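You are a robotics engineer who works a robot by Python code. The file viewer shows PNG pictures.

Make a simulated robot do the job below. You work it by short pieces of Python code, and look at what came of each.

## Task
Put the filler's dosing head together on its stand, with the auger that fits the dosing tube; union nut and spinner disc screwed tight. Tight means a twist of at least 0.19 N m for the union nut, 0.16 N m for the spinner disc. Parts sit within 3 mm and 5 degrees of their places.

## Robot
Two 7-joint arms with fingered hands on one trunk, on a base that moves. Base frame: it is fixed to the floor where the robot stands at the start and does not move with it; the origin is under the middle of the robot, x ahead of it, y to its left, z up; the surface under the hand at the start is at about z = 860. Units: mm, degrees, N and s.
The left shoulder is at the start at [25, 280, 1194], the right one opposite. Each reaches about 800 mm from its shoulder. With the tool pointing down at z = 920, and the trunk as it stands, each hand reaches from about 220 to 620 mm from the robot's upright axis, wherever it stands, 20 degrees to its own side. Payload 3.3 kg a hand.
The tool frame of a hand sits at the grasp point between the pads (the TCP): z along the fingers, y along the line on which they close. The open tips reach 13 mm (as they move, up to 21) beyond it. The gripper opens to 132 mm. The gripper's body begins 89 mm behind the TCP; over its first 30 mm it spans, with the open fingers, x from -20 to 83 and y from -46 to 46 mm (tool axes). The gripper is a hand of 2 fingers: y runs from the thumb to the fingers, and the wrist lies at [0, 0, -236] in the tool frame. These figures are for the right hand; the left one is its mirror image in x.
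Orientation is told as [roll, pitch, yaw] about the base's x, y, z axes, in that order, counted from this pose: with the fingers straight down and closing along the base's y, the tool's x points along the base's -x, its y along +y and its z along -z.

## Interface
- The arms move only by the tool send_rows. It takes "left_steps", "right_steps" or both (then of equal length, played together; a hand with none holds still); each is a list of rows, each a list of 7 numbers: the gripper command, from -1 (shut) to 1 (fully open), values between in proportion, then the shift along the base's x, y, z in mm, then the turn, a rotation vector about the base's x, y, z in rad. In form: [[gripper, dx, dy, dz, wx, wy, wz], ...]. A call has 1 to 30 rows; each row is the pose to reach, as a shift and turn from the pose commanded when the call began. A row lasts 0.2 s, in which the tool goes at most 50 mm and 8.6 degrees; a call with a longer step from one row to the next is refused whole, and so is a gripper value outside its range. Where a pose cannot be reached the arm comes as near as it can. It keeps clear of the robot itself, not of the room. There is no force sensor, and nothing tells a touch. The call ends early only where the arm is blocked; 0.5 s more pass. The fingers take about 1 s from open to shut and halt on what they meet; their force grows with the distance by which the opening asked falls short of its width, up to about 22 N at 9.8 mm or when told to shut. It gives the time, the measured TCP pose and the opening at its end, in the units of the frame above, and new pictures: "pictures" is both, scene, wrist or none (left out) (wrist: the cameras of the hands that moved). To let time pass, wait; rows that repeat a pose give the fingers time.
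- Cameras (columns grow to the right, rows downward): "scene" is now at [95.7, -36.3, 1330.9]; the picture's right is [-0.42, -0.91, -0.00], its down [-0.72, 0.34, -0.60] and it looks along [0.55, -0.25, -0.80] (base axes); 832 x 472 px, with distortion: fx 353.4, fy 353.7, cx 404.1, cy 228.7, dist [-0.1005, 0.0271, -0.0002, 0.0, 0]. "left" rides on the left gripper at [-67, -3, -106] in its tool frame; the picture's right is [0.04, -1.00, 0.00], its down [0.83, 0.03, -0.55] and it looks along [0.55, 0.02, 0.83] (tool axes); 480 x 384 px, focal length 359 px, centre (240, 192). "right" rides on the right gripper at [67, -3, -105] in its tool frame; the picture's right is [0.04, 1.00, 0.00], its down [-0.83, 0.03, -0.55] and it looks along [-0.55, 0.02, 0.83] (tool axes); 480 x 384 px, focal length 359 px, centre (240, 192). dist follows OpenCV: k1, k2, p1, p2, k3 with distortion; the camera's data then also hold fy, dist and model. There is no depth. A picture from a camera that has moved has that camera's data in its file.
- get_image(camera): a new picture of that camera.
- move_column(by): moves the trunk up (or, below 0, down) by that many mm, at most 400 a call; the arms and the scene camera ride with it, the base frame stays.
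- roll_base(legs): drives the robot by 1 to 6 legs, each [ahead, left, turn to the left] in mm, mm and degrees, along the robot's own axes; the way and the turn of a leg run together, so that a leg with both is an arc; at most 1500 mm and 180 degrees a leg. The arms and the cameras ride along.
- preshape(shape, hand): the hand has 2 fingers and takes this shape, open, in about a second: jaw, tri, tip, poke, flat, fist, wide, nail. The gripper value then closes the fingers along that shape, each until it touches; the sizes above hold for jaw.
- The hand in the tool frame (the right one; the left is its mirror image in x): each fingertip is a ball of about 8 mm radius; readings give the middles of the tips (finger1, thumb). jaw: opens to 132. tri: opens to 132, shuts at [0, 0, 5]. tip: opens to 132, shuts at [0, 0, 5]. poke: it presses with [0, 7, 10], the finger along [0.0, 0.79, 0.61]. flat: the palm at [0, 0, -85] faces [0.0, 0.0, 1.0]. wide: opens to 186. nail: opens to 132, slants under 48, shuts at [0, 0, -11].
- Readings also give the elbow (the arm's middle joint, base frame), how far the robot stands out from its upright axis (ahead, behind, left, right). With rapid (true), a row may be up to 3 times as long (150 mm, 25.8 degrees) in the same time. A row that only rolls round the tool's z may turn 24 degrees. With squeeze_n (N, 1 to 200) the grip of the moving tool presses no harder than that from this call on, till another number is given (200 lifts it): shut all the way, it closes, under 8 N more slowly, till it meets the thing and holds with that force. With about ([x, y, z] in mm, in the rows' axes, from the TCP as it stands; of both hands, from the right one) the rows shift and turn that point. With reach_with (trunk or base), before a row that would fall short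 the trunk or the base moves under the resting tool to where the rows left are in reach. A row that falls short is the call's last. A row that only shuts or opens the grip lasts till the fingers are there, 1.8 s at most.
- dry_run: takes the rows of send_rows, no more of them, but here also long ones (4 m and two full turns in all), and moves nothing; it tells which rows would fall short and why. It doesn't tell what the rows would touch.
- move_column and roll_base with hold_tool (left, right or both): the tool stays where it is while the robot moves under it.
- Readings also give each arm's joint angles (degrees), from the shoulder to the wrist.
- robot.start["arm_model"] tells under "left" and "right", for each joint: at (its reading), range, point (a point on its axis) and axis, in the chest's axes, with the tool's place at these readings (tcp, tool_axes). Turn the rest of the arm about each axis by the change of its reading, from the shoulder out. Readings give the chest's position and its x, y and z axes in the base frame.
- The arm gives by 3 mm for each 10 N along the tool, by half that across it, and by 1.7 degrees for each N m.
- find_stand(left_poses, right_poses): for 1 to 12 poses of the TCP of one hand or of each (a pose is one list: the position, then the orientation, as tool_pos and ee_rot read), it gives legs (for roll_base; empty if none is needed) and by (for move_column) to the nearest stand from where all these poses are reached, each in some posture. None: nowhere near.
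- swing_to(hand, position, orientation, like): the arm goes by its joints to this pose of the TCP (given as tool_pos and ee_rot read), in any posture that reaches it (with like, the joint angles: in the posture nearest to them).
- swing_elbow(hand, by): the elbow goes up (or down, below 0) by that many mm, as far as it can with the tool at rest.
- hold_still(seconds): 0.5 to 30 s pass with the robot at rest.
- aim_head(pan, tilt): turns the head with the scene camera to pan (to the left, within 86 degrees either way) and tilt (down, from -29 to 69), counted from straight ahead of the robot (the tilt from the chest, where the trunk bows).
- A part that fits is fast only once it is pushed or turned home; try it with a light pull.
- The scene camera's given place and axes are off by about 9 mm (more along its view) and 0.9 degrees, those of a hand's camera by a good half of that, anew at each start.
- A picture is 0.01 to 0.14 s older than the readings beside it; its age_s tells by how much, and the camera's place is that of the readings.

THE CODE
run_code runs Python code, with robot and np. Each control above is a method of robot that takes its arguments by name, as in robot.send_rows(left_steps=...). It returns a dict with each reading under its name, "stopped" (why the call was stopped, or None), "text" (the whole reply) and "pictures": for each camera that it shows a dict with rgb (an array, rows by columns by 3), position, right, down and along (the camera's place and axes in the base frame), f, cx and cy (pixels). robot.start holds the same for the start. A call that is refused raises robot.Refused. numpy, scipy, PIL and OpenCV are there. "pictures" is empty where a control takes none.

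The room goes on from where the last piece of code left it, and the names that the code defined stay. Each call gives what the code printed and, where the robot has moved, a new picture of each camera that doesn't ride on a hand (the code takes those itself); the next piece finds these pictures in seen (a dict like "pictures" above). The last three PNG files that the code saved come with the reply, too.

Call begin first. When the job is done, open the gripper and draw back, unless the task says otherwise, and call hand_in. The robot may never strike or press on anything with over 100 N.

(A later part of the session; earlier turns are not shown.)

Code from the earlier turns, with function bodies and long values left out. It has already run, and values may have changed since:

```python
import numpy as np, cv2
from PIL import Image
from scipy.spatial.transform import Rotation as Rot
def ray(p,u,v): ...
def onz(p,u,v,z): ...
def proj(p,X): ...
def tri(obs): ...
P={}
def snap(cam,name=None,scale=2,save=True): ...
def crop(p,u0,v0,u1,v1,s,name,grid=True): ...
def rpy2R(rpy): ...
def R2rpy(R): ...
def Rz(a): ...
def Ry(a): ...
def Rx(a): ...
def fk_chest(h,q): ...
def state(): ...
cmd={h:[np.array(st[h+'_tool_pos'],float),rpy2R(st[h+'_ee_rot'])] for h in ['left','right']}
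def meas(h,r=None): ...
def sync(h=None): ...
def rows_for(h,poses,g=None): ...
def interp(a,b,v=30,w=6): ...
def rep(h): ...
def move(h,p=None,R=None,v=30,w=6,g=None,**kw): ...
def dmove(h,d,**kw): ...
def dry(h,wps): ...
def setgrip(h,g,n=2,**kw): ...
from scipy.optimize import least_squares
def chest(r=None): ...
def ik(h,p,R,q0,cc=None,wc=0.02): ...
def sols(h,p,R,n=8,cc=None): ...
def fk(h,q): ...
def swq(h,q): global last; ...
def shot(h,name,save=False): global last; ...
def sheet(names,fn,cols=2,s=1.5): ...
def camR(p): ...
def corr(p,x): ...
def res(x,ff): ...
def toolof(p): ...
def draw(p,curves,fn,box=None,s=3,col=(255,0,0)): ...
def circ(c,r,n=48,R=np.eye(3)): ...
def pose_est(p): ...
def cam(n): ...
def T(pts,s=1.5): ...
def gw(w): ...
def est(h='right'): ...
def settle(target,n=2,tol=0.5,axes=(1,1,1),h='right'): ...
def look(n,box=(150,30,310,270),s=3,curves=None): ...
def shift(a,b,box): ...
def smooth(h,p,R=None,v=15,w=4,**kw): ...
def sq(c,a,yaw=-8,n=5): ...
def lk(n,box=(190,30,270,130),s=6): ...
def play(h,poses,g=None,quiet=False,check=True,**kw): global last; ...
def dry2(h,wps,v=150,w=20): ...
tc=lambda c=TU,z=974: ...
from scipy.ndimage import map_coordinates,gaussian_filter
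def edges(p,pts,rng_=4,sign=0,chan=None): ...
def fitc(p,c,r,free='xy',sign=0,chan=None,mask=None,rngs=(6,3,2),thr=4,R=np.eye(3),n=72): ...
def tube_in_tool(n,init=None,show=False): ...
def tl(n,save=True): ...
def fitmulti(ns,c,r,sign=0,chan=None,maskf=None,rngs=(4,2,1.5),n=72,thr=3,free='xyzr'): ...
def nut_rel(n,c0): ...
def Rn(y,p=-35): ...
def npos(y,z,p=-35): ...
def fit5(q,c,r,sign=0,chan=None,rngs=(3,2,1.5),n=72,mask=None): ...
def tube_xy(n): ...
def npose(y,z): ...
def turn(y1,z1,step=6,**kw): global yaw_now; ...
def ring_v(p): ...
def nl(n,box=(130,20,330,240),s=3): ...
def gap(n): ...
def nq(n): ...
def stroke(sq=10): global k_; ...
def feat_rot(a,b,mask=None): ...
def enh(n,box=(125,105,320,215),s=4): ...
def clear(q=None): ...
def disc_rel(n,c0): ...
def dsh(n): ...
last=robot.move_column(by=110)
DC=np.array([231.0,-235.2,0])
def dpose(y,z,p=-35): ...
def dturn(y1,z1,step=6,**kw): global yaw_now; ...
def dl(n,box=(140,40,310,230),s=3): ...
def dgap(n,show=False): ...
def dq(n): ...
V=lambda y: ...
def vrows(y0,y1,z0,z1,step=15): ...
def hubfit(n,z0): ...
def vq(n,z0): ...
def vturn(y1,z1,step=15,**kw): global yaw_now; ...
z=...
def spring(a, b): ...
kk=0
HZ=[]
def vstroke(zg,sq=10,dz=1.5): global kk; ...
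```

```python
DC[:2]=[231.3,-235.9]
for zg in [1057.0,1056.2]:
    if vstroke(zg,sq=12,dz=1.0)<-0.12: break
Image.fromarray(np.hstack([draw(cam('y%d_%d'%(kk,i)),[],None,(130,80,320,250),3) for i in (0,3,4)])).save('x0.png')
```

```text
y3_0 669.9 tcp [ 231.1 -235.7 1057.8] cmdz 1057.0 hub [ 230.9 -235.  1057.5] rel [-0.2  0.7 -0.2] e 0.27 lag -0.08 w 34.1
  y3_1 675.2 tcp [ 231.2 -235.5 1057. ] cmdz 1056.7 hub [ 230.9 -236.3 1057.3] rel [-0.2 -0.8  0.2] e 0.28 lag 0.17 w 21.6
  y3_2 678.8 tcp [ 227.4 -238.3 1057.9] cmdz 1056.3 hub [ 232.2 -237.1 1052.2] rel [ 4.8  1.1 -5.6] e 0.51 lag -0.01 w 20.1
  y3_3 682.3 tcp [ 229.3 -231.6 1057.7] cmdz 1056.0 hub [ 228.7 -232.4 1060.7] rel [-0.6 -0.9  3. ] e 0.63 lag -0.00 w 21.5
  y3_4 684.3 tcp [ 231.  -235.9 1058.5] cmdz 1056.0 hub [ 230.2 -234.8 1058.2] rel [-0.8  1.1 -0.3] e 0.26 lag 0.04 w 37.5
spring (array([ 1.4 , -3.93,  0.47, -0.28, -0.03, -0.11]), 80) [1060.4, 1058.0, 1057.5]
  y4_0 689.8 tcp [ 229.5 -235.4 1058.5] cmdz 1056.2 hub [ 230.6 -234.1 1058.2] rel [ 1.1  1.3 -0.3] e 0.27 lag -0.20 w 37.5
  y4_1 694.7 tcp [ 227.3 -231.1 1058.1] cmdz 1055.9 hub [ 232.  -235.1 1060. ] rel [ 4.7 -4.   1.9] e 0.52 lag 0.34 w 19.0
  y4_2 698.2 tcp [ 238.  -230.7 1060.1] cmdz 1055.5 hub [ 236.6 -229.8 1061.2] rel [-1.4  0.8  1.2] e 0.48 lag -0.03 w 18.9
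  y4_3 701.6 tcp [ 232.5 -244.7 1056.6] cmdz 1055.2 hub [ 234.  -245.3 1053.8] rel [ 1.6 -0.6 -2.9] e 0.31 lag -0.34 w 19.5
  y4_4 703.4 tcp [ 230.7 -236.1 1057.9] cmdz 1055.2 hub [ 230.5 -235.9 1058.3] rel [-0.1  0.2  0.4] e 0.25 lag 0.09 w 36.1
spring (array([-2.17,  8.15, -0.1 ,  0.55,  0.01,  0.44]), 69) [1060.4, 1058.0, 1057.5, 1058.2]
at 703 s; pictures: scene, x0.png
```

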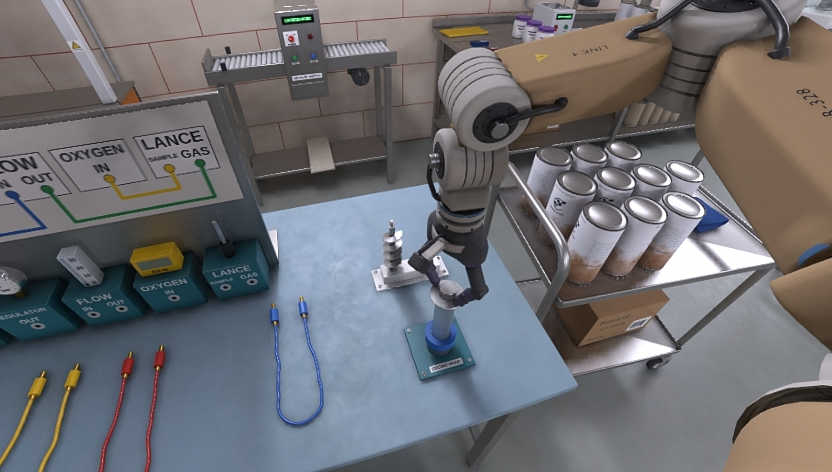

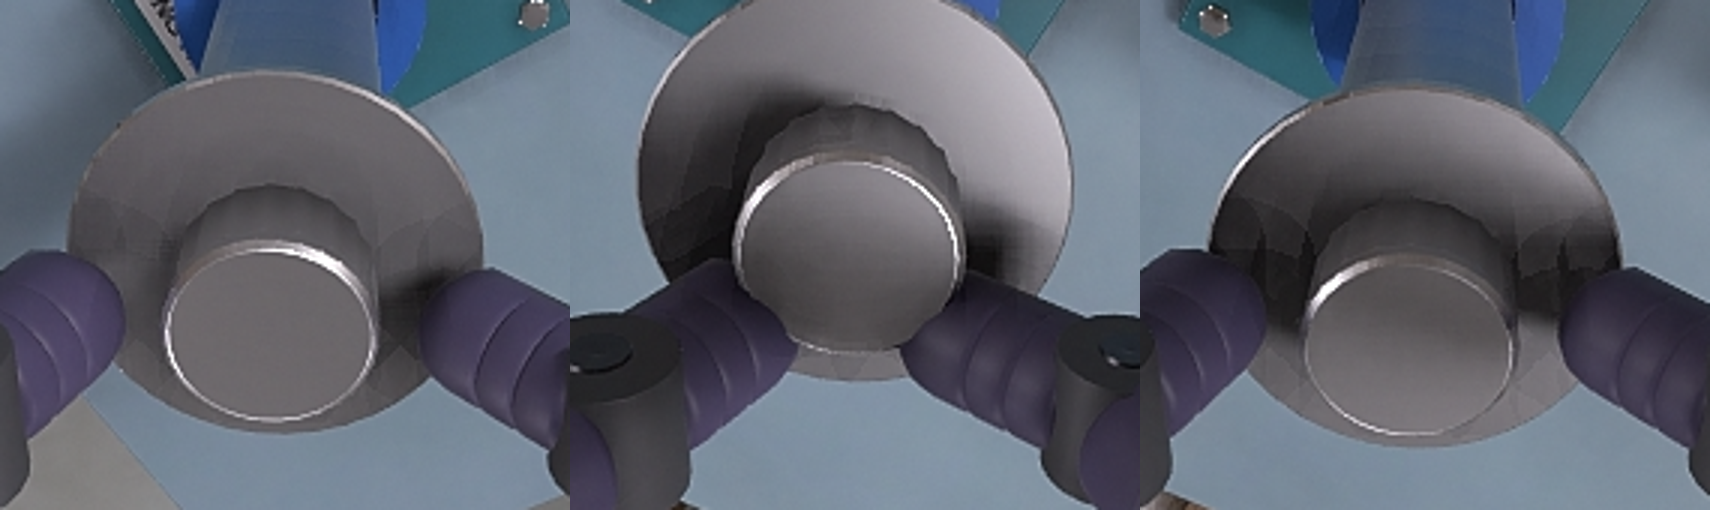

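```python
move('right',(DC[0],DC[1],1085),v=10,quiet=True,g=gw(70))
vturn(80,1085,step=15)
move('right',DC+Rz(80)@np.array([-45,0,1075]),Rn(80,-25),w=5)
move('right',DC+Rz(80)@np.array([-100,0,1010]),Rn(80,-40),w=5,v=20)
shot('right','z0')
move('right',DC+Rz(105)@np.array([-100,0,1010]),Rn(105,-40),w=5,v=20,quiet=True)
move('right',DC+Rz(130)@np.array([-100,0,1010]),Rn(130,-40),w=5,v=20); clear()
shot('right','z1')
def model(c=(230.6,-235.2)):
    c=np.array([c[0],c[1],0]); return [circ(c+[0,0,1056.5],13,24),circ(c+[0,0,1040.5],28,36),circ(c+[0,0,1024.5],16.7,24),circ(c+[0,0,922],28.5,36)]
Image.fromarray(np.hstack([draw(cam(n),model(),None,(140,0,320,384),3) for n in ['z0','z1']])).save('x0.png')
```

```text
right t 709.4 pos [ 223.6 -279.5 1075.9] rot [0.1, -24.8, 80.1] err [0.1 0.7 0.9] [-0.18  0.12  0.14] w 69.4 q [112.4, 61.3, -122.3, 114.5, -51.8, 15.7, -25.1] stop None
right t 711.4 pos [ 214.2 -333.  1011.2] rot [-0.3, -39.9, 80.3] err [0.3 1.4 1.2] [-0.14 -0.21  0.11] w 69.4 q [97.1, 72.7, -126.6, 99.4, -34.5, 29.1, -48.6] stop None
Traceback (most recent call last):
  File "code96", line 8, in <module>
    move('right',DC+Rz(130)@np.array([-100,0,1010]),Rn(130,-40),w=5,v=20); clear()
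    ~~~~^^^^^^^^^^^^^^^^^^^^^^^^^^^^^^^^^^^^^^^^^^^^^^^^^^^^^^^^^^^^^^^^^
  File "code5", line 37, in move
    return play(h,interp(cmd[h],(p,R),v,w),g,**kw)
  File "code39", line 12, in play
    if 'every row' not in t: raise RuntimeError('NOT IN REACH: '+t)
                             ^^^^^^^^^^^^^^^^^^^^^^^^^^^^^^^^^^^^^^
RuntimeError: NOT IN REACH: right hand would fall short: row 5, 6 (row 5: joint 3 at its end (1 is at the shoulder); short by 9.0 mm and 5.0 degrees; another posture of the arm reaches the last pose; with reach_with the robot looks for a place from which the rows are in reach)
right fingertips at the last pose, as now bent (base frame): [[260.0, -338.0, 1007.0], [326.0, -283.0, 1007.0]]
at 714 s; pictures: scene
```

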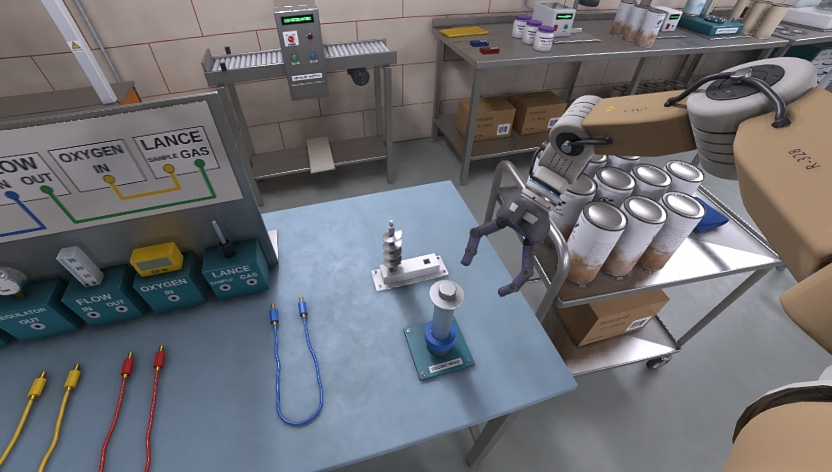

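```python
shot('right','z1')
def model(c=(230.6,-235.2)):
    c=np.array([c[0],c[1],0]); return [circ(c+[0,0,1056.5],13,24),circ(c+[0,0,1040.5],28,36),circ(c+[0,0,1024.5],16.7,24),circ(c+[0,0,922],28.5,36)]
Image.fromarray(np.hstack([draw(cam(n),model(),None,(140,0,320,384),3) for n in ['z0','z1']])).save('x0.png')
```

```text
at 714 s; pictures: scene, x0.png
```

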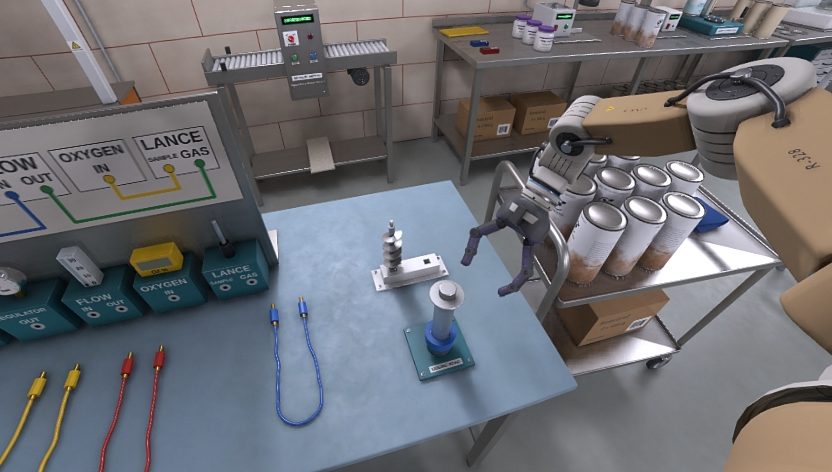

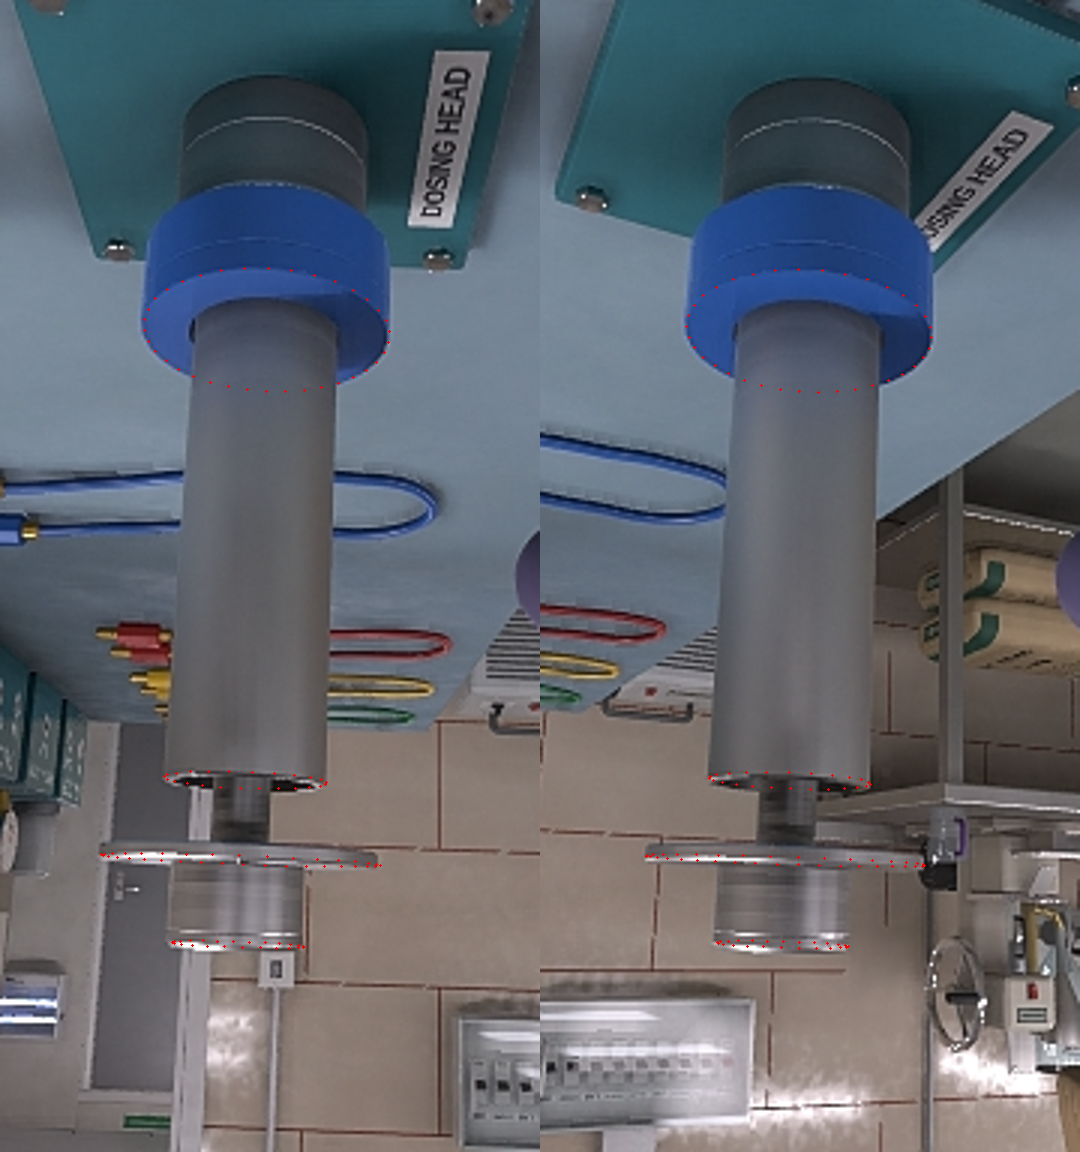

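```python
move('right',DC+Rz(85)@np.array([-70,0,1085]),Rn(85,-25),w=5,v=20,quiet=True)
move('right',(DC[0],DC[1],1090),V(90),w=5,g=gw(33),quiet=True); yaw_now=90
def centre(z,n='c_'):
    move('right',(DC[0],DC[1],z),v=6,quiet=True)
    for i in range(2):
        hb,pe,lag=vq(n,1057)
        hb2=fitc(cam(n),[hb[0],hb[1],pe[2]+ (1056.8-(z+0.7))],12.43,'xy',sign=0,rngs=(3,2,1.5))[0]
        d=hb2[:2]-pe[:2]; print('   off',d.round(2))
        if np.linalg.norm(d)<0.45: break
        DC[:2]+=d*0.8; move('right',(DC[0],DC[1],z),quiet=True)
centre(1056.6)
setgrip('right',-1,n=3,quiet=True,squeeze_n=20); vq('f_0',1057)
for i in range(1,5):
    vturn(90-3*i,1056.6,step=1); vq('f_%d'%i,1057); print('     step',spring('f_%d'%(i-1),'f_%d'%i),last['right_fingertips'])
setgrip('right',gw(33),n=3,quiet=True); vq('f_5',1057); print('spring-back',spring('f_4','f_5'))
Image.fromarray(np.hstack([draw(cam('f_%d'%i),[],None,(130,80,320,250),3) for i in (0,4,5)])).save('x0.png')
```

```text
c_ 720.4 tcp [ 232.  -235.4 1057.1] cmdz 1056.6 hub [ 232.2 -236.2 1056.7] rel [ 0.2 -0.9 -0.5] e 0.23 lag -0.13 w 32.5
   off [ 0.2  -0.85]
  c_ 721.3 tcp [ 232.  -235.5 1056.9] cmdz 1056.6 hub [ 232.2 -236.3 1056.9] rel [ 0.2 -0.8  0. ] e 0.24 lag -0.14 w 32.5
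   off [ 0.23 -0.5 ]
  f_0 724.2 tcp [ 230.7 -237.7 1057.3] cmdz 1056.6 hub [ 230.1 -241.1 1063. ] rel [-0.6 -3.4  5.7] e 0.36 lag -0.16 w 22.4
  f_1 725.5 tcp [ 231.9 -237.4 1057.1] cmdz 1056.6 hub [ 231.2 -240.7 1062.4] rel [-0.7 -3.2  5.3] e 0.28 lag 0.19 w 22.4
     step (array([ 0.15, -0.05,  0.08, -0.05,  0.25, -2.65]), 33) [[0.0, 19.1, 5.0], [0.1, -18.0, 3.7]]
  f_2 726.9 tcp [ 232.  -237.  1057.5] cmdz 1056.6 hub [ 231.1 -240.6 1062.6] rel [-0.9 -3.6  5.1] e 0.36 lag 0.25 w 22.3
     step (array([-1.34,  0.36,  0.03, -0.15, -0.13, -3.04]), 36) [[0.0, 19.1, 5.0], [0.1, -18.0, 3.7]]
  f_3 728.3 tcp [ 230.8 -237.1 1057.2] cmdz 1056.6 hub [ 230.4 -236.3 1056.9] rel [-0.3  0.8 -0.3] e 0.25 lag 0.14 w 22.3
     step (array([-0.12,  5.62,  0.79, -0.72,  0.04, -1.15]), 29) [[0.0, 19.1, 5.0], [0.1, -18.0, 3.7]]
  f_4 729.8 tcp [ 231.6 -237.2 1057.4] cmdz 1056.6 hub [ 231.1 -236.7 1057. ] rel [-0.5  0.5 -0.3] e 0.25 lag 0.35 w 22.3
     step (array([-0.07,  0.03, -0.33,  0.37, -0.17, -2.82]), 25) [[0.0, 19.1, 5.0], [0.1, -18.0, 3.7]]
  f_5 731.7 tcp [ 230.9 -236.8 1057.6] cmdz 1056.6 hub [ 230.5 -236.3 1056.1] rel [-0.3  0.5 -1.6] e 0.20 lag 0.04 w 32.3
spring-back (array([-0.3 ,  0.2 ,  0.2 ,  0.07, -0.05, -0.44]), 43)
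at 732 s; pictures: scene, x0.png
```

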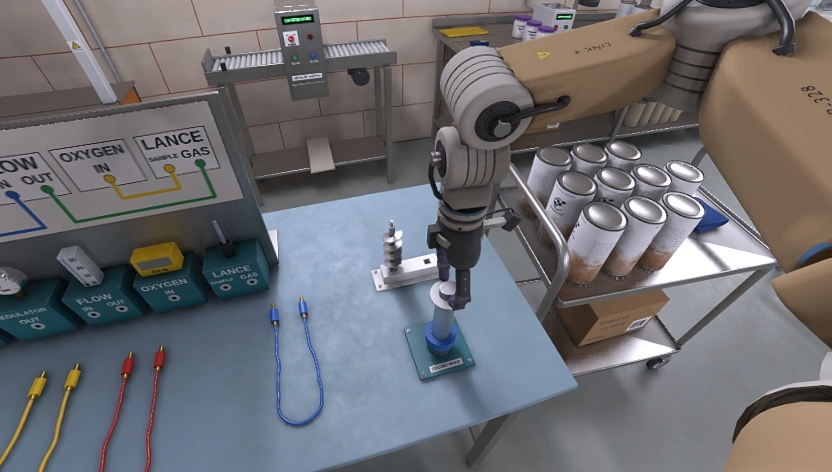

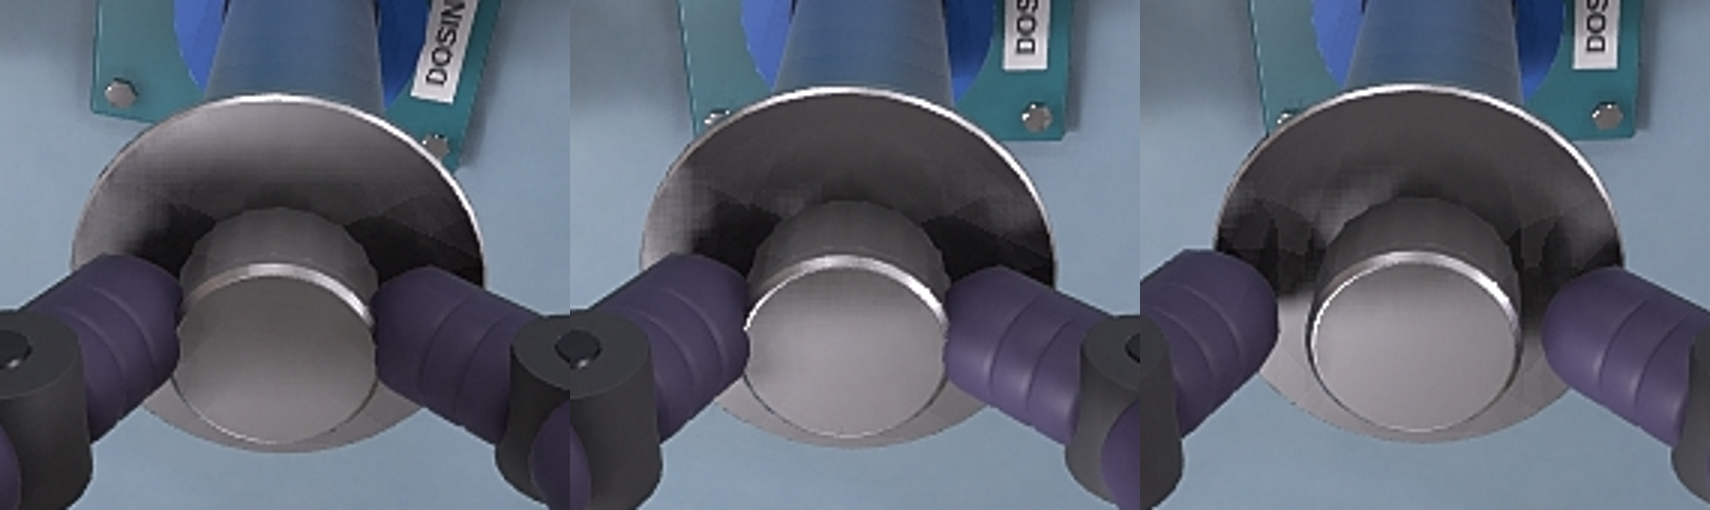

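```python
def tight(tag,y0,n=6,st=3.5,sq=22):
    vturn(y0,1056.4,step=8); 
    hb,pe,lag=vq(tag+'o',1057)
    setgrip('right',-1,n=3,quiet=True,squeeze_n=sq); vq(tag+'0',1057)
    for i in range(1,n+1):
        vturn(y0-st*i,1056.4,step=1.2); hb,pe,lag=vq(tag+str(i),1057)
        if np.linalg.norm(pe[:2]-cmd['right'][0][:2])>3.5: break
    setgrip('right',gw(33),n=3,quiet=True); vq(tag+'r',1057); print('spring-back',spring(tag+str(i),tag+'r'))
    return i
DC[:2]=[231.3,-236.3]
i1=tight('g_',90); i2=tight('h_',90)
def e2(n): 
    a=draw(cam(n),[],None,(175,135,268,200),6).astype(float).mean(2); hp=a-gaussian_filter(a,10); return np.clip(128+hp*10,0,255).astype(np.uint8)
Image.fromarray(np.vstack([np.hstack([e2(n) for n in r]) for r in (['g_0','g_1','g_2'],['g_3','g_4','g_%d'%i1],['c_','g_o','h_o'])])).save('x0.png')
```

```text
g_o 733.0 tcp [ 230.7 -235.6 1057.7] cmdz 1056.4 hub [ 231.  -235.2 1056.1] rel [ 0.3  0.4 -1.6] e 0.24 lag -0.01 w 32.7
  g_0 734.9 tcp [ 231.2 -236.  1057.7] cmdz 1056.4 hub [ 231.  -234.9 1056.8] rel [-0.2  1.1 -0.9] e 0.26 lag -0.07 w 22.8
  g_1 736.3 tcp [ 231.4 -236.1 1058. ] cmdz 1056.4 hub [ 231.3 -234.9 1056.8] rel [-0.1  1.2 -1.2] e 0.25 lag 0.14 w 22.9
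  g_2 737.7 tcp [ 231.8 -236.3 1057.4] cmdz 1056.4 hub [ 231.6 -235.7 1056.6] rel [-0.1  0.6 -0.8] e 0.29 lag 0.33 w 22.9
  g_3 739.1 tcp [ 231.2 -236.  1057. ] cmdz 1056.4 hub [ 231.1 -235.7 1056. ] rel [-0.1  0.3 -1. ] e 0.26 lag 0.56 w 22.9
  g_4 740.5 tcp [ 230.9 -236.1 1058.1] cmdz 1056.4 hub [ 230.7 -236.3 1056.8] rel [-0.2 -0.2 -1.2] e 0.32 lag 0.47 w 22.8
  g_5 741.9 tcp [ 230.5 -235.8 1057.6] cmdz 1056.4 hub [ 230.3 -236.3 1056.4] rel [-0.2 -0.5 -1.2] e 0.24 lag 0.38 w 22.8
  g_6 743.3 tcp [ 230.2 -236.5 1057.8] cmdz 1056.4 hub [ 230.2 -236.2 1056.8] rel [ 0.   0.3 -1. ] e 0.26 lag 0.62 w 22.8
  g_r 745.1 tcp [ 230.  -236.1 1057.8] cmdz 1056.4 hub [ 230.3 -236.  1056.8] rel [ 0.4  0.1 -1. ] e 0.25 lag 0.30 w 32.7
spring-back (array([-0.23,  0.07, -0.21,  0.02, -0.06, -0.36]), 23)
  h_o 746.7 tcp [ 231.  -236.  1057.1] cmdz 1056.4 hub [ 231.6 -235.8 1056.6] rel [ 0.5  0.2 -0.5] e 0.25 lag -0.01 w 32.7
  h_0 748.3 tcp [ 231.7 -236.3 1056.7] cmdz 1056.4 hub [ 231.1 -236.2 1056.8] rel [-0.5  0.1  0.1] e 0.34 lag -0.00 w 23.4
  h_1 749.8 tcp [ 230.5 -235.7 1057. ] cmdz 1056.4 hub [ 230.1 -234.6 1056.4] rel [-0.4  1.1 -0.6] e 0.26 lag 0.01 w 23.4
  h_2 751.3 tcp [ 231.2 -236.2 1057.2] cmdz 1056.4 hub [ 230.9 -234.8 1056.7] rel [-0.2  1.4 -0.5] e 0.27 lag 0.12 w 23.3
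  h_3 752.6 tcp [ 231.2 -236.6 1057.2] cmdz 1056.4 hub [ 230.1 -238.8 1061.4] rel [-1.1 -2.3  4.2] e 0.43 lag 0.29 w 23.3
  h_4 754.0 tcp [ 231.4 -236.2 1057.7] cmdz 1056.4 hub [ 231.2 -235.2 1057.1] rel [-0.2  1.  -0.7] e 0.26 lag 0.38 w 23.2
  h_5 755.3 tcp [ 231.5 -237.3 1057.4] cmdz 1056.4 hub [ 231.2 -236.7 1056.5] rel [-0.4  0.6 -0.9] e 0.22 lag 0.56 w 23.2
  h_6 756.8 tcp [ 231.3 -238.3 1057.6] cmdz 1056.4 hub [ 229.8 -240.6 1061.5] rel [-1.6 -2.3  3.9] e 0.25 lag 0.19 w 23.1
  h_r 758.6 tcp [ 231.  -236.  1057.3] cmdz 1056.4 hub [ 230.8 -235.9 1055.8] rel [-0.2  0.  -1.5] e 0.26 lag -0.22 w 33.3
spring-back (array([ 0.28,  0.28,  0.46,  0.06, -0.06, -0.3 ]), 26)
at 759 s; pictures: scene, x0.png
```

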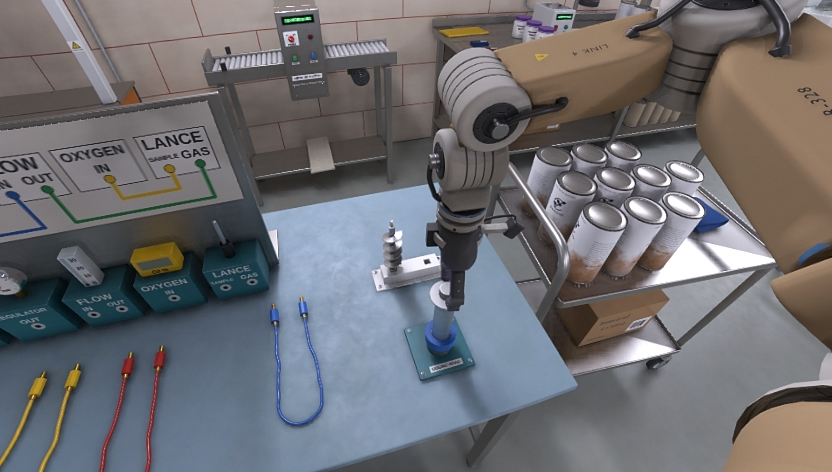

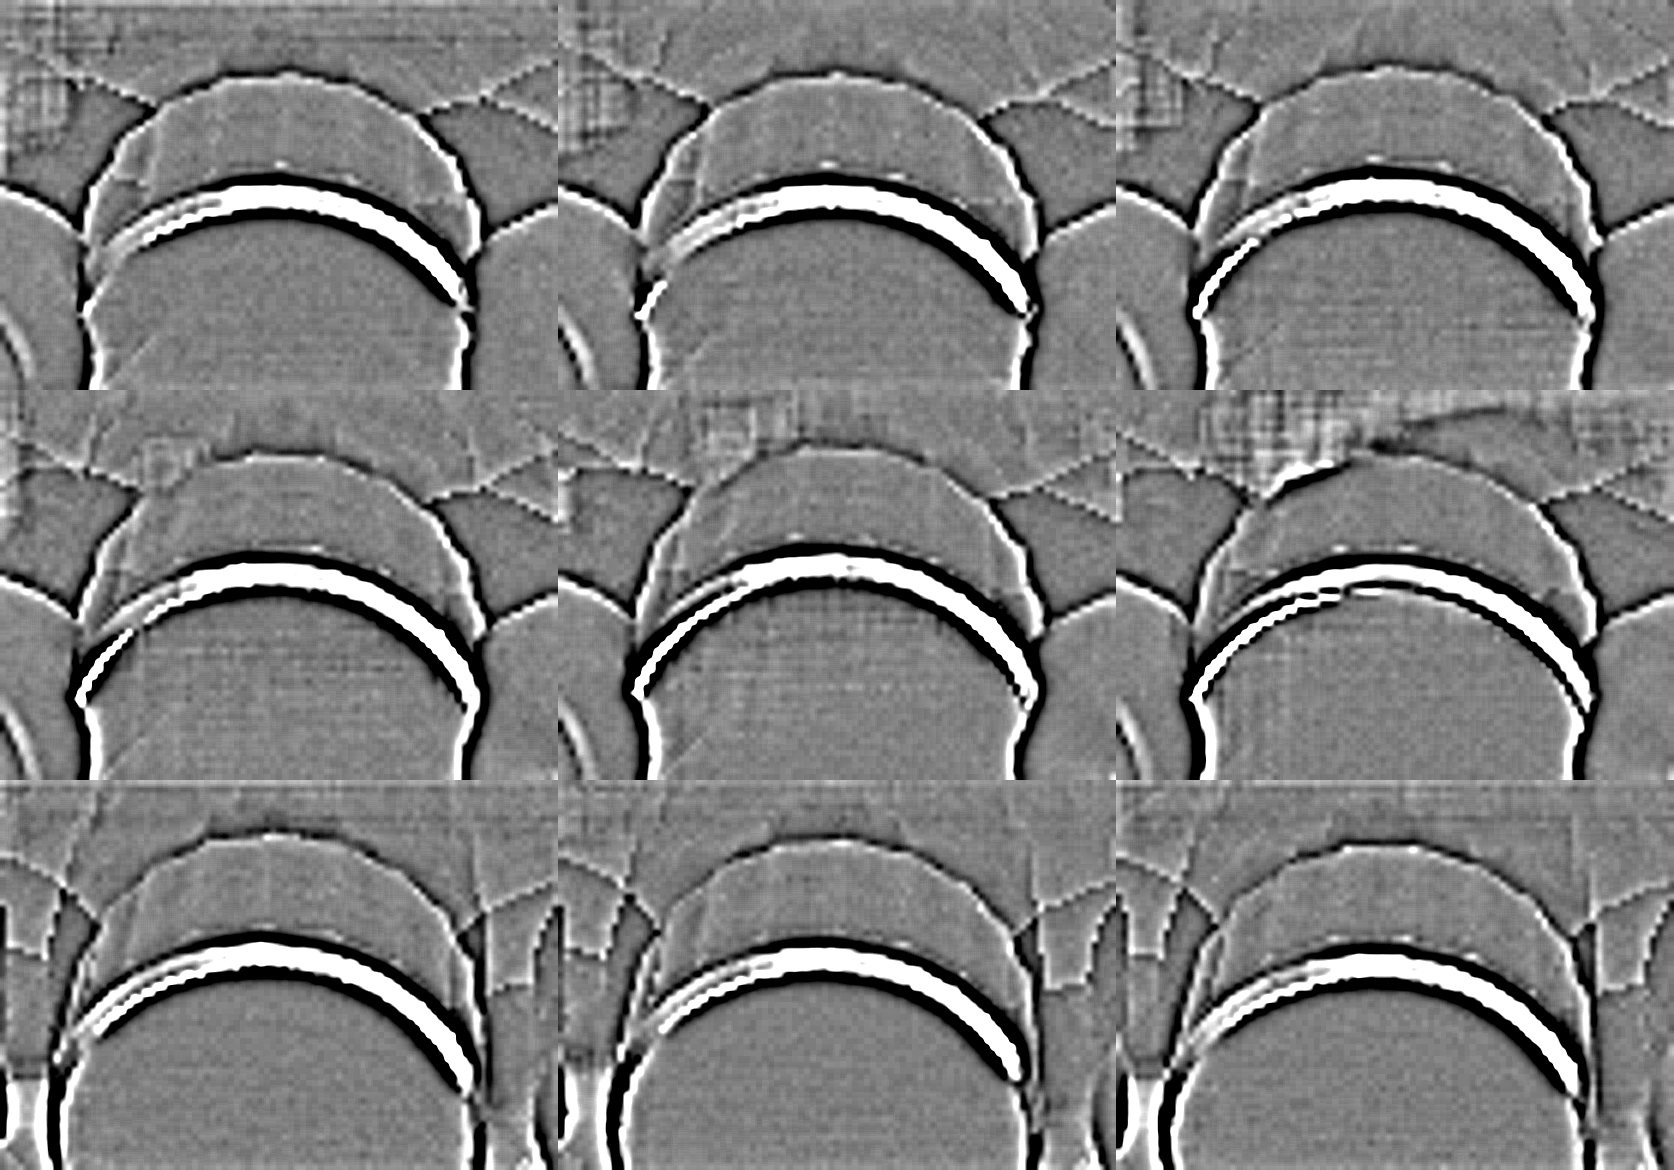

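```python
setgrip('right',gw(72),n=3,quiet=True)
vturn(95,1056.4,step=8)
move('right',(DC[0],DC[1],1043.2),v=4,quiet=True)
def pq(n):
    p=shot('right',n); q=cam(p); pe,Re=pose_est(p); lag=(R2rpy(Re)[2]-yaw_now+180)%360-180
    hb=fitc(q,[pe[0],pe[1],pe[2]+12.6],12.45,'xyz',sign=0,rngs=(4,2,1.5))
    print(' ',n,'tcp',pe.round(1),'hub rel',(hb[0][:3]-pe).round(1),'e %.2f'%hb[1],'lag %.2f'%lag,'w',last['right_gripper_width'],last['right_fingertips']); return pe,lag
pq('p_o')
setgrip('right',-1,n=3,quiet=True,squeeze_n=7); pq('p_c')
Image.fromarray(np.hstack([draw(cam(n),[],None,(90,90,350,290),3) for n in ('p_o','p_c')])).save('x0.png')
s_=snap('scene',save=False); crop(s_,410,250,490,330,9,'x1')
```

```text
p_o tcp [ 229.4 -236.1 1044.8] hub rel [ 1.1 -1.  14.2] e 0.30 lag 0.06 w 71.4 [[0.2, 44.2, 4.8], [0.4, -44.9, 4.3]]
  p_c tcp [ 229.5 -236.  1044.9] hub rel [-0.4 -1.  13.9] e 0.43 lag 0.06 w 50.2 [[0.6, 33.7, 4.6], [0.1, -34.1, 5.0]]
at 765 s; pictures: scene, x0.png, x1.png
```

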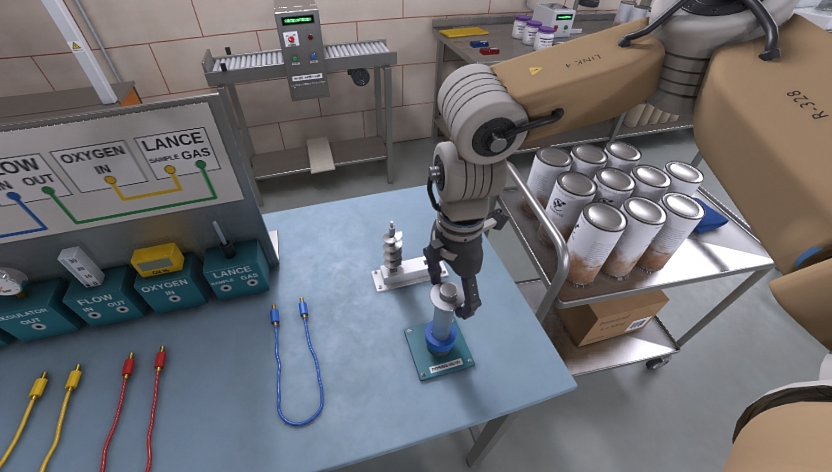

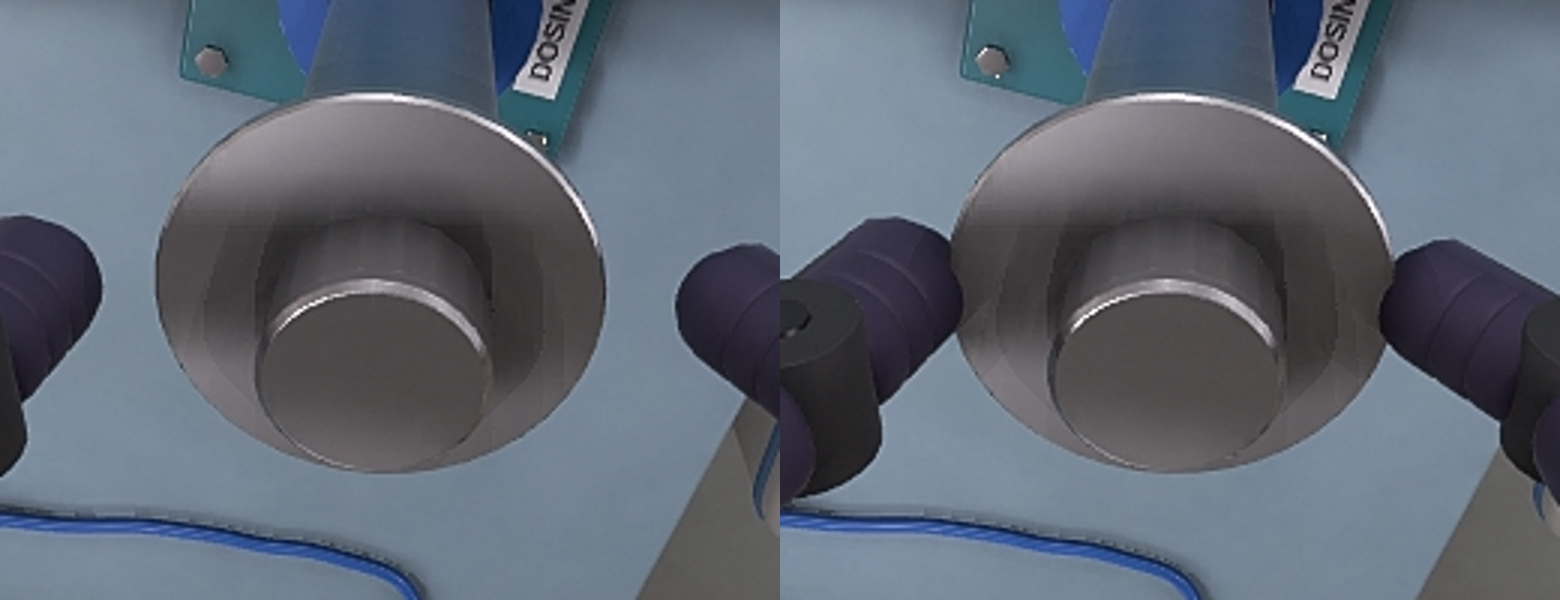

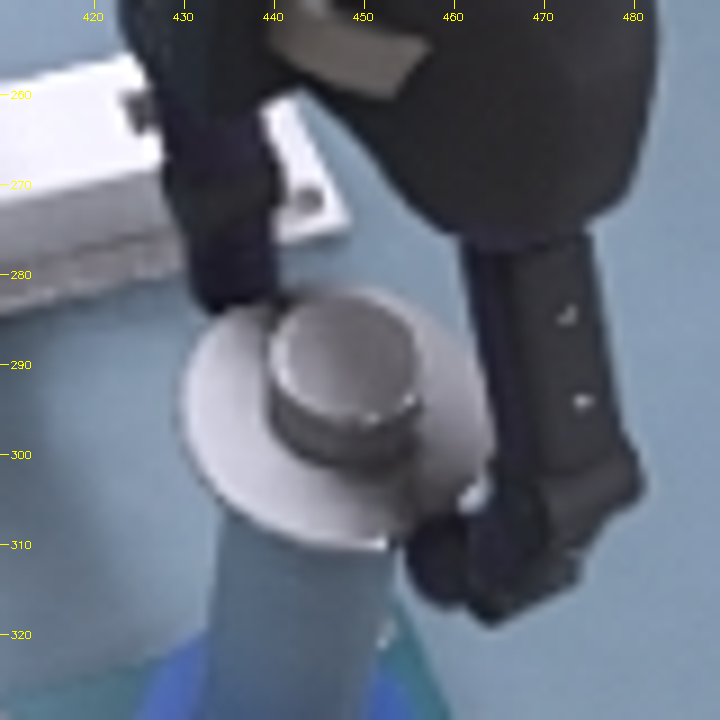

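```python
dmove('right',(0.6,0,-0.3),quiet=True)
setgrip('right',-1,n=2,quiet=True,squeeze_n=13); pe,l0=pq('p_0'); DC[:2]=cmd['right'][0][:2]; zz=cmd['right'][0][2]
for i in range(1,10):
    vturn(95-2.5*i,zz,step=1); pe,lag=pq('p_%d'%i)
    if lag>0.72 or last['right_gripper_width']<47 or np.linalg.norm(pe-cmd['right'][0])>4: break
ip=i
setgrip('right',gw(72),n=3,quiet=True); pq('p_r'); print('spring-back',spring('p_%d'%ip,'p_r'))
Image.fromarray(np.hstack([draw(cam(n),[],None,(90,90,350,290),3) for n in ('p_%d'%ip,'p_r')])).save('x0.png')
```

```text
p_0 tcp [ 232.2 -237.  1044.6] hub rel [-0.5 -1.5 14.7] e 0.45 lag 0.07 w 49.5 [[-0.1, 32.7, 4.9], [0.0, -32.8, 3.6]]
  p_1 tcp [ 232.1 -236.1 1045.1] hub rel [-0.4 -1.1 14. ] e 0.49 lag 0.21 w 49.5 [[-0.1, 32.7, 4.9], [0.5, -32.7, 4.8]]
  p_2 tcp [ 232.  -236.4 1044.9] hub rel [-0.4 -0.4 13.2] e 0.36 lag 0.39 w 49.5 [[-0.1, 32.7, 4.9], [0.5, -32.7, 4.8]]
  p_3 tcp [ 231.4 -235.5 1044. ] hub rel [-0.4 -0.  12.3] e 0.25 lag 0.33 w 49.5 [[-0.1, 32.7, 4.9], [-0.6, -33.2, 3.5]]
  p_4 tcp [ 231.  -235.4 1045. ] hub rel [-0.3  0.1 11.7] e 0.23 lag 0.57 w 50.1 [[-0.1, 32.7, 4.9], [0.1, -32.6, 4.1]]
  p_5 tcp [ 231.5 -236.1 1044.7] hub rel [-0.3  0.3 12. ] e 0.25 lag 0.45 w 50.1 [[-0.1, 32.7, 4.9], [0.1, -32.6, 4.1]]
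  p_6 tcp [ 232.4 -236.6 1044.3] hub rel [-0.1  1.6 11.8] e 0.25 lag 0.38 w 49.9 [[-0.1, 32.7, 4.9], [0.8, -33.5, 3.4]]
  p_7 tcp [ 231.6 -237.8 1045.2] hub rel [-1.  -1.6 16.2] e 0.45 lag 0.58 w 49.9 [[-0.1, 32.7, 4.9], [0.8, -33.5, 3.4]]
  p_8 tcp [ 231.9 -237.5 1044.5] hub rel [-1.4 -2.6 16. ] e 0.38 lag 0.10 w 49.6 [[-0.1, 32.7, 4.9], [0.8, -33.5, 3.4]]
  p_9 tcp [ 231.7 -235.9 1043.7] hub rel [-0.3  0.4 12.3] e 0.29 lag 0.49 w 49.6 [[-0.1, 32.7, 4.9], [0.8, -33.5, 3.4]]
  p_r tcp [ 232.1 -235.9 1044.9] hub rel [-1.  -0.6 12. ] e 0.26 lag -0.04 w 72.1 [[0.1, 43.7, 4.8], [-0.9, -45.3, 4.8]]
spring-back (array([-0.03,  0.84,  0.4 , -0.11, -0.08, -0.55]), 26)
at 781 s; pictures: scene, x0.png
```

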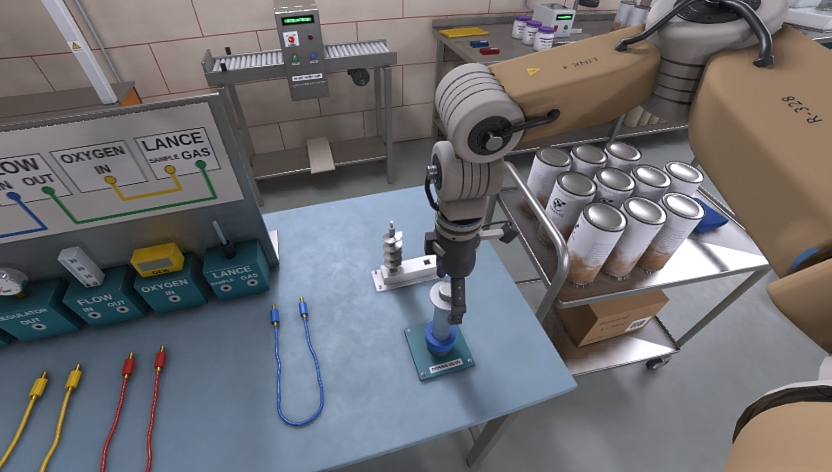

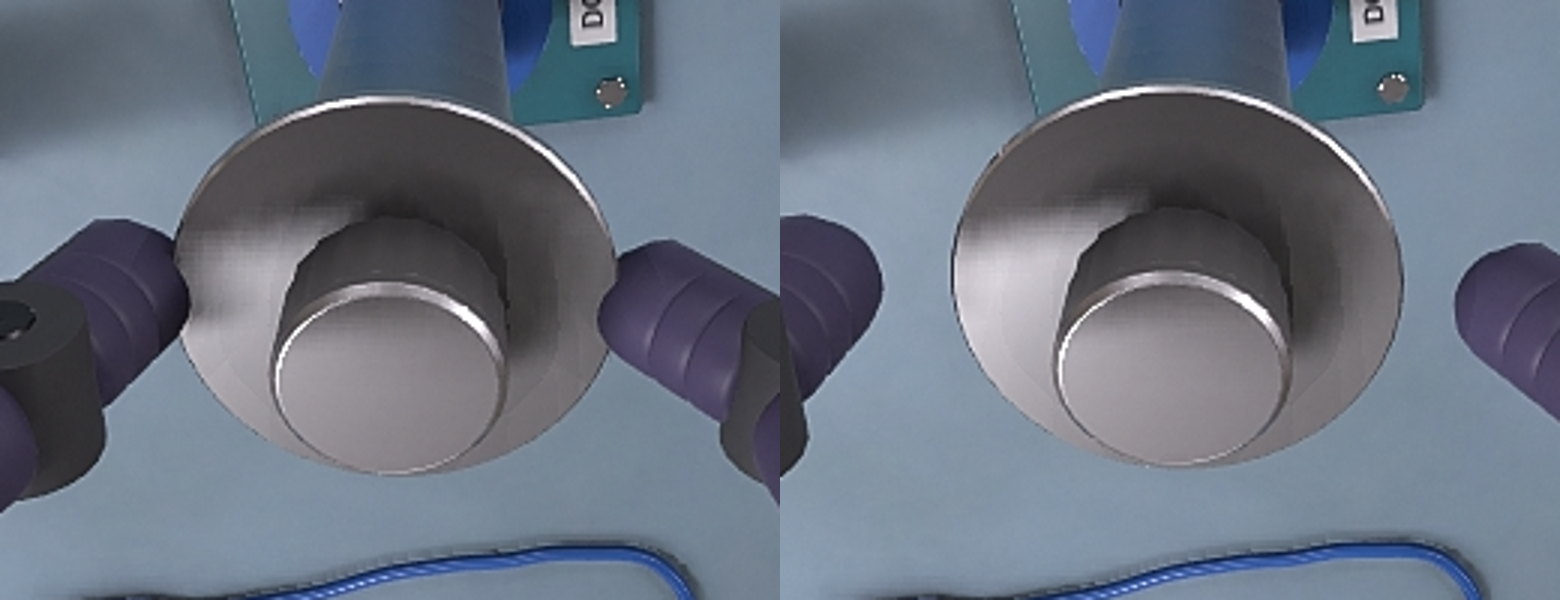

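```python
DC[:2]=[231.2,-236.0]
move('right',(DC[0],DC[1],1085),v=8,quiet=True); vturn(90,1085,step=8)
vq('b_a',1056.8)
setgrip('right',gw(2),n=5,quiet=True,squeeze_n=5)
move('right',(DC[0],DC[1],1073),v=4,quiet=True)
for z in [1071,1069,1067,1065,1063]:
    move('right',(DC[0],DC[1],z),v=1,quiet=True); p,R=est(); print(z,p.round(1),'give',round(p[2]-z,1),last['right_fingertips'])
    if p[2]-z>4.5: break
move('right',(DC[0],DC[1],1085),v=5,quiet=True)
setgrip('right',gw(36),n=4,quiet=True)
vq('b_b',1056.8); print(shift('b_a','b_b',(190,125,255,190)),shift('b_a','b_b',(268,15,292,95)))
Image.fromarray(np.hstack([draw(cam(n),[],None,(130,0,320,250),3) for n in ('b_a','b_b')])).save('x0.png')
```

```text
b_a 784.3 tcp [ 230.5 -235.1 1087.3] cmdz 1085.0 hub [ 230.9 -235.2 1056.9] rel [  0.4  -0.1 -30.4] e 0.24 lag -0.19 w 72.1
1071 [ 230.7 -236.1 1072.5] give 1.5 [[0.5, 5.9, 5.5], [-0.1, -5.5, 4.2]]
1069 [ 230.4 -235.3 1071.4] give 2.4 [[-0.1, 5.6, 5.3], [-0.1, -5.5, 4.2]]
1067 [ 231.2 -234.9 1072. ] give 5.0 [[-0.1, 5.6, 5.3], [-0.1, -5.5, 4.2]]
  b_b 795.9 tcp [ 229.5 -234.8 1085.6] cmdz 1085.0 hub [ 230.2 -234.7 1056.1] rel [  0.7   0.1 -29.5] e 0.27 lag -0.21 w 35.8
(np.float64(-0.88), np.float64(0.96), 0.9) (np.float64(-0.1), np.float64(0.12), 0.94)
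at 796 s; pictures: scene, x0.png
```

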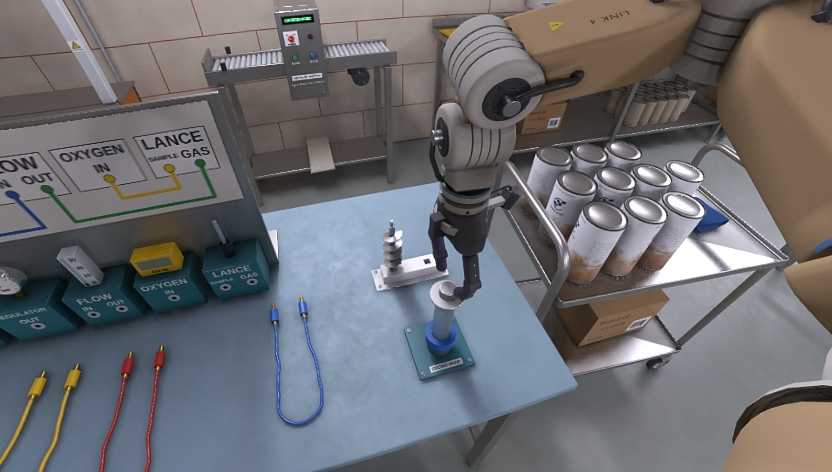

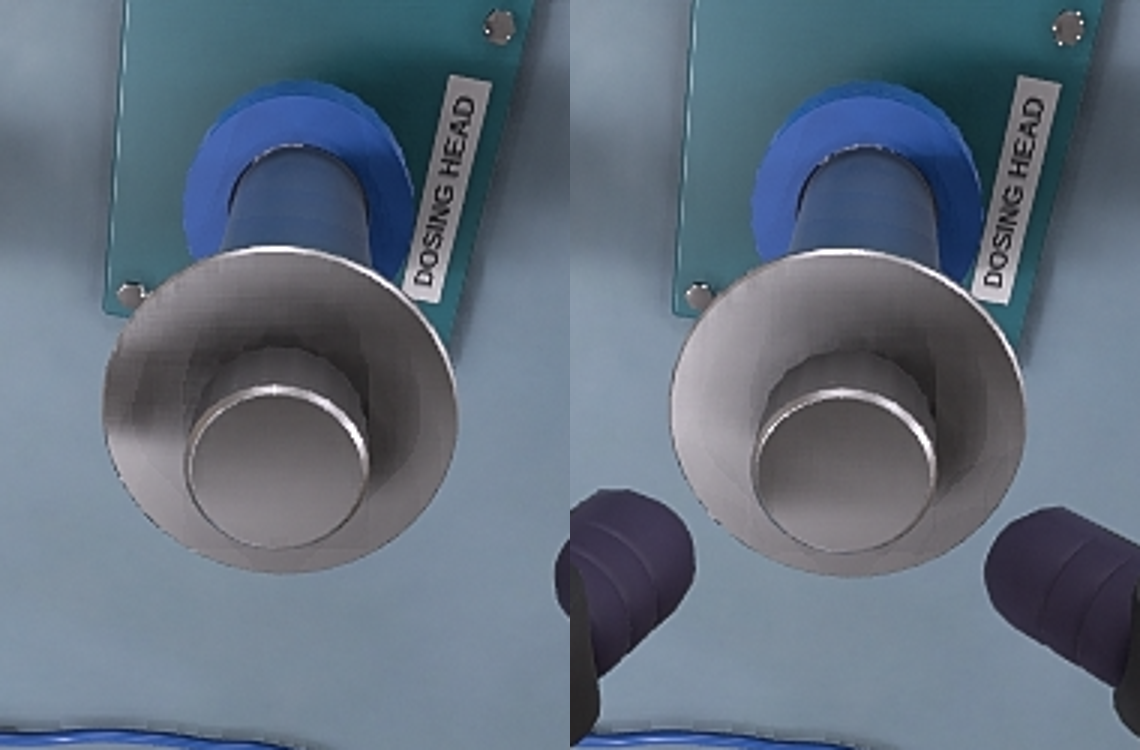

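```python
DC[:2]=[231.5,-235.8]
move('right',(DC[0],DC[1],1056.5),v=6,quiet=True,g=gw(33))
setgrip('right',-1,n=4,quiet=True,squeeze_n=2.5); vq('j0',1057)
vturn(92.5,1056.5,step=0.8); vq('j1',1057)
setgrip('right',gw(40),n=4,quiet=True); vq('j2',1057); print('spring-back',spring('j1','j2'))
move('right',(DC[0],DC[1],1090),v=10,quiet=True,g=gw(70),squeeze_n=200)
move('right',DC+Rz(85)@np.array([-45,0,1080]),Rn(85,-25),w=5,quiet=True)
move('right',DC+Rz(90)@np.array([-100,0,1010]),Rn(90,-40),w=5,v=20,quiet=True); shot('right','z2')
move('right',DC+Rz(60)@np.array([-100,0,1010]),Rn(60,-40),w=5,v=20,quiet=True)
move('right',DC+Rz(40)@np.array([-90,0,1010]),Rn(40,-35),w=5,v=20); shot('right','z3')
Image.fromarray(np.hstack([draw(cam(n),model(),None,(140,0,320,384),3) for n in ['z2','z3']])).save('x0.png')
```

```text
j0 799.1 tcp [ 231.2 -235.2 1057.9] cmdz 1056.5 hub [ 230.2 -235.5 1057.7] rel [-1.  -0.3 -0.2] e 0.26 lag -0.26 w 22.5
  j1 800.8 tcp [ 230.8 -235.5 1056.9] cmdz 1056.5 hub [ 229.7 -235.8 1056.8] rel [-1.1 -0.3 -0.1] e 0.29 lag -0.20 w 22.5
  j2 802.8 tcp [ 230.7 -235.5 1056.9] cmdz 1056.5 hub [ 230.9 -235.9 1056.9] rel [ 0.2 -0.4 -0. ] e 0.32 lag -0.20 w 37.8
spring-back (array([ 0.15, -0.02,  0.12, -0.01,  0.06, -0.  ]), 41)
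right t 811.5 pos [ 161.8 -294.1 1011.4] rot [0.1, -35.1, 39.8] err [-0.8 -0.4  1.4] [ 0.13 -0.02 -0.14] w 69.4 q [87.4, 85.9, -122.2, 138.5, -26.3, -24.9, -9.7] stop None
at 812 s; pictures: scene, x0.png
```

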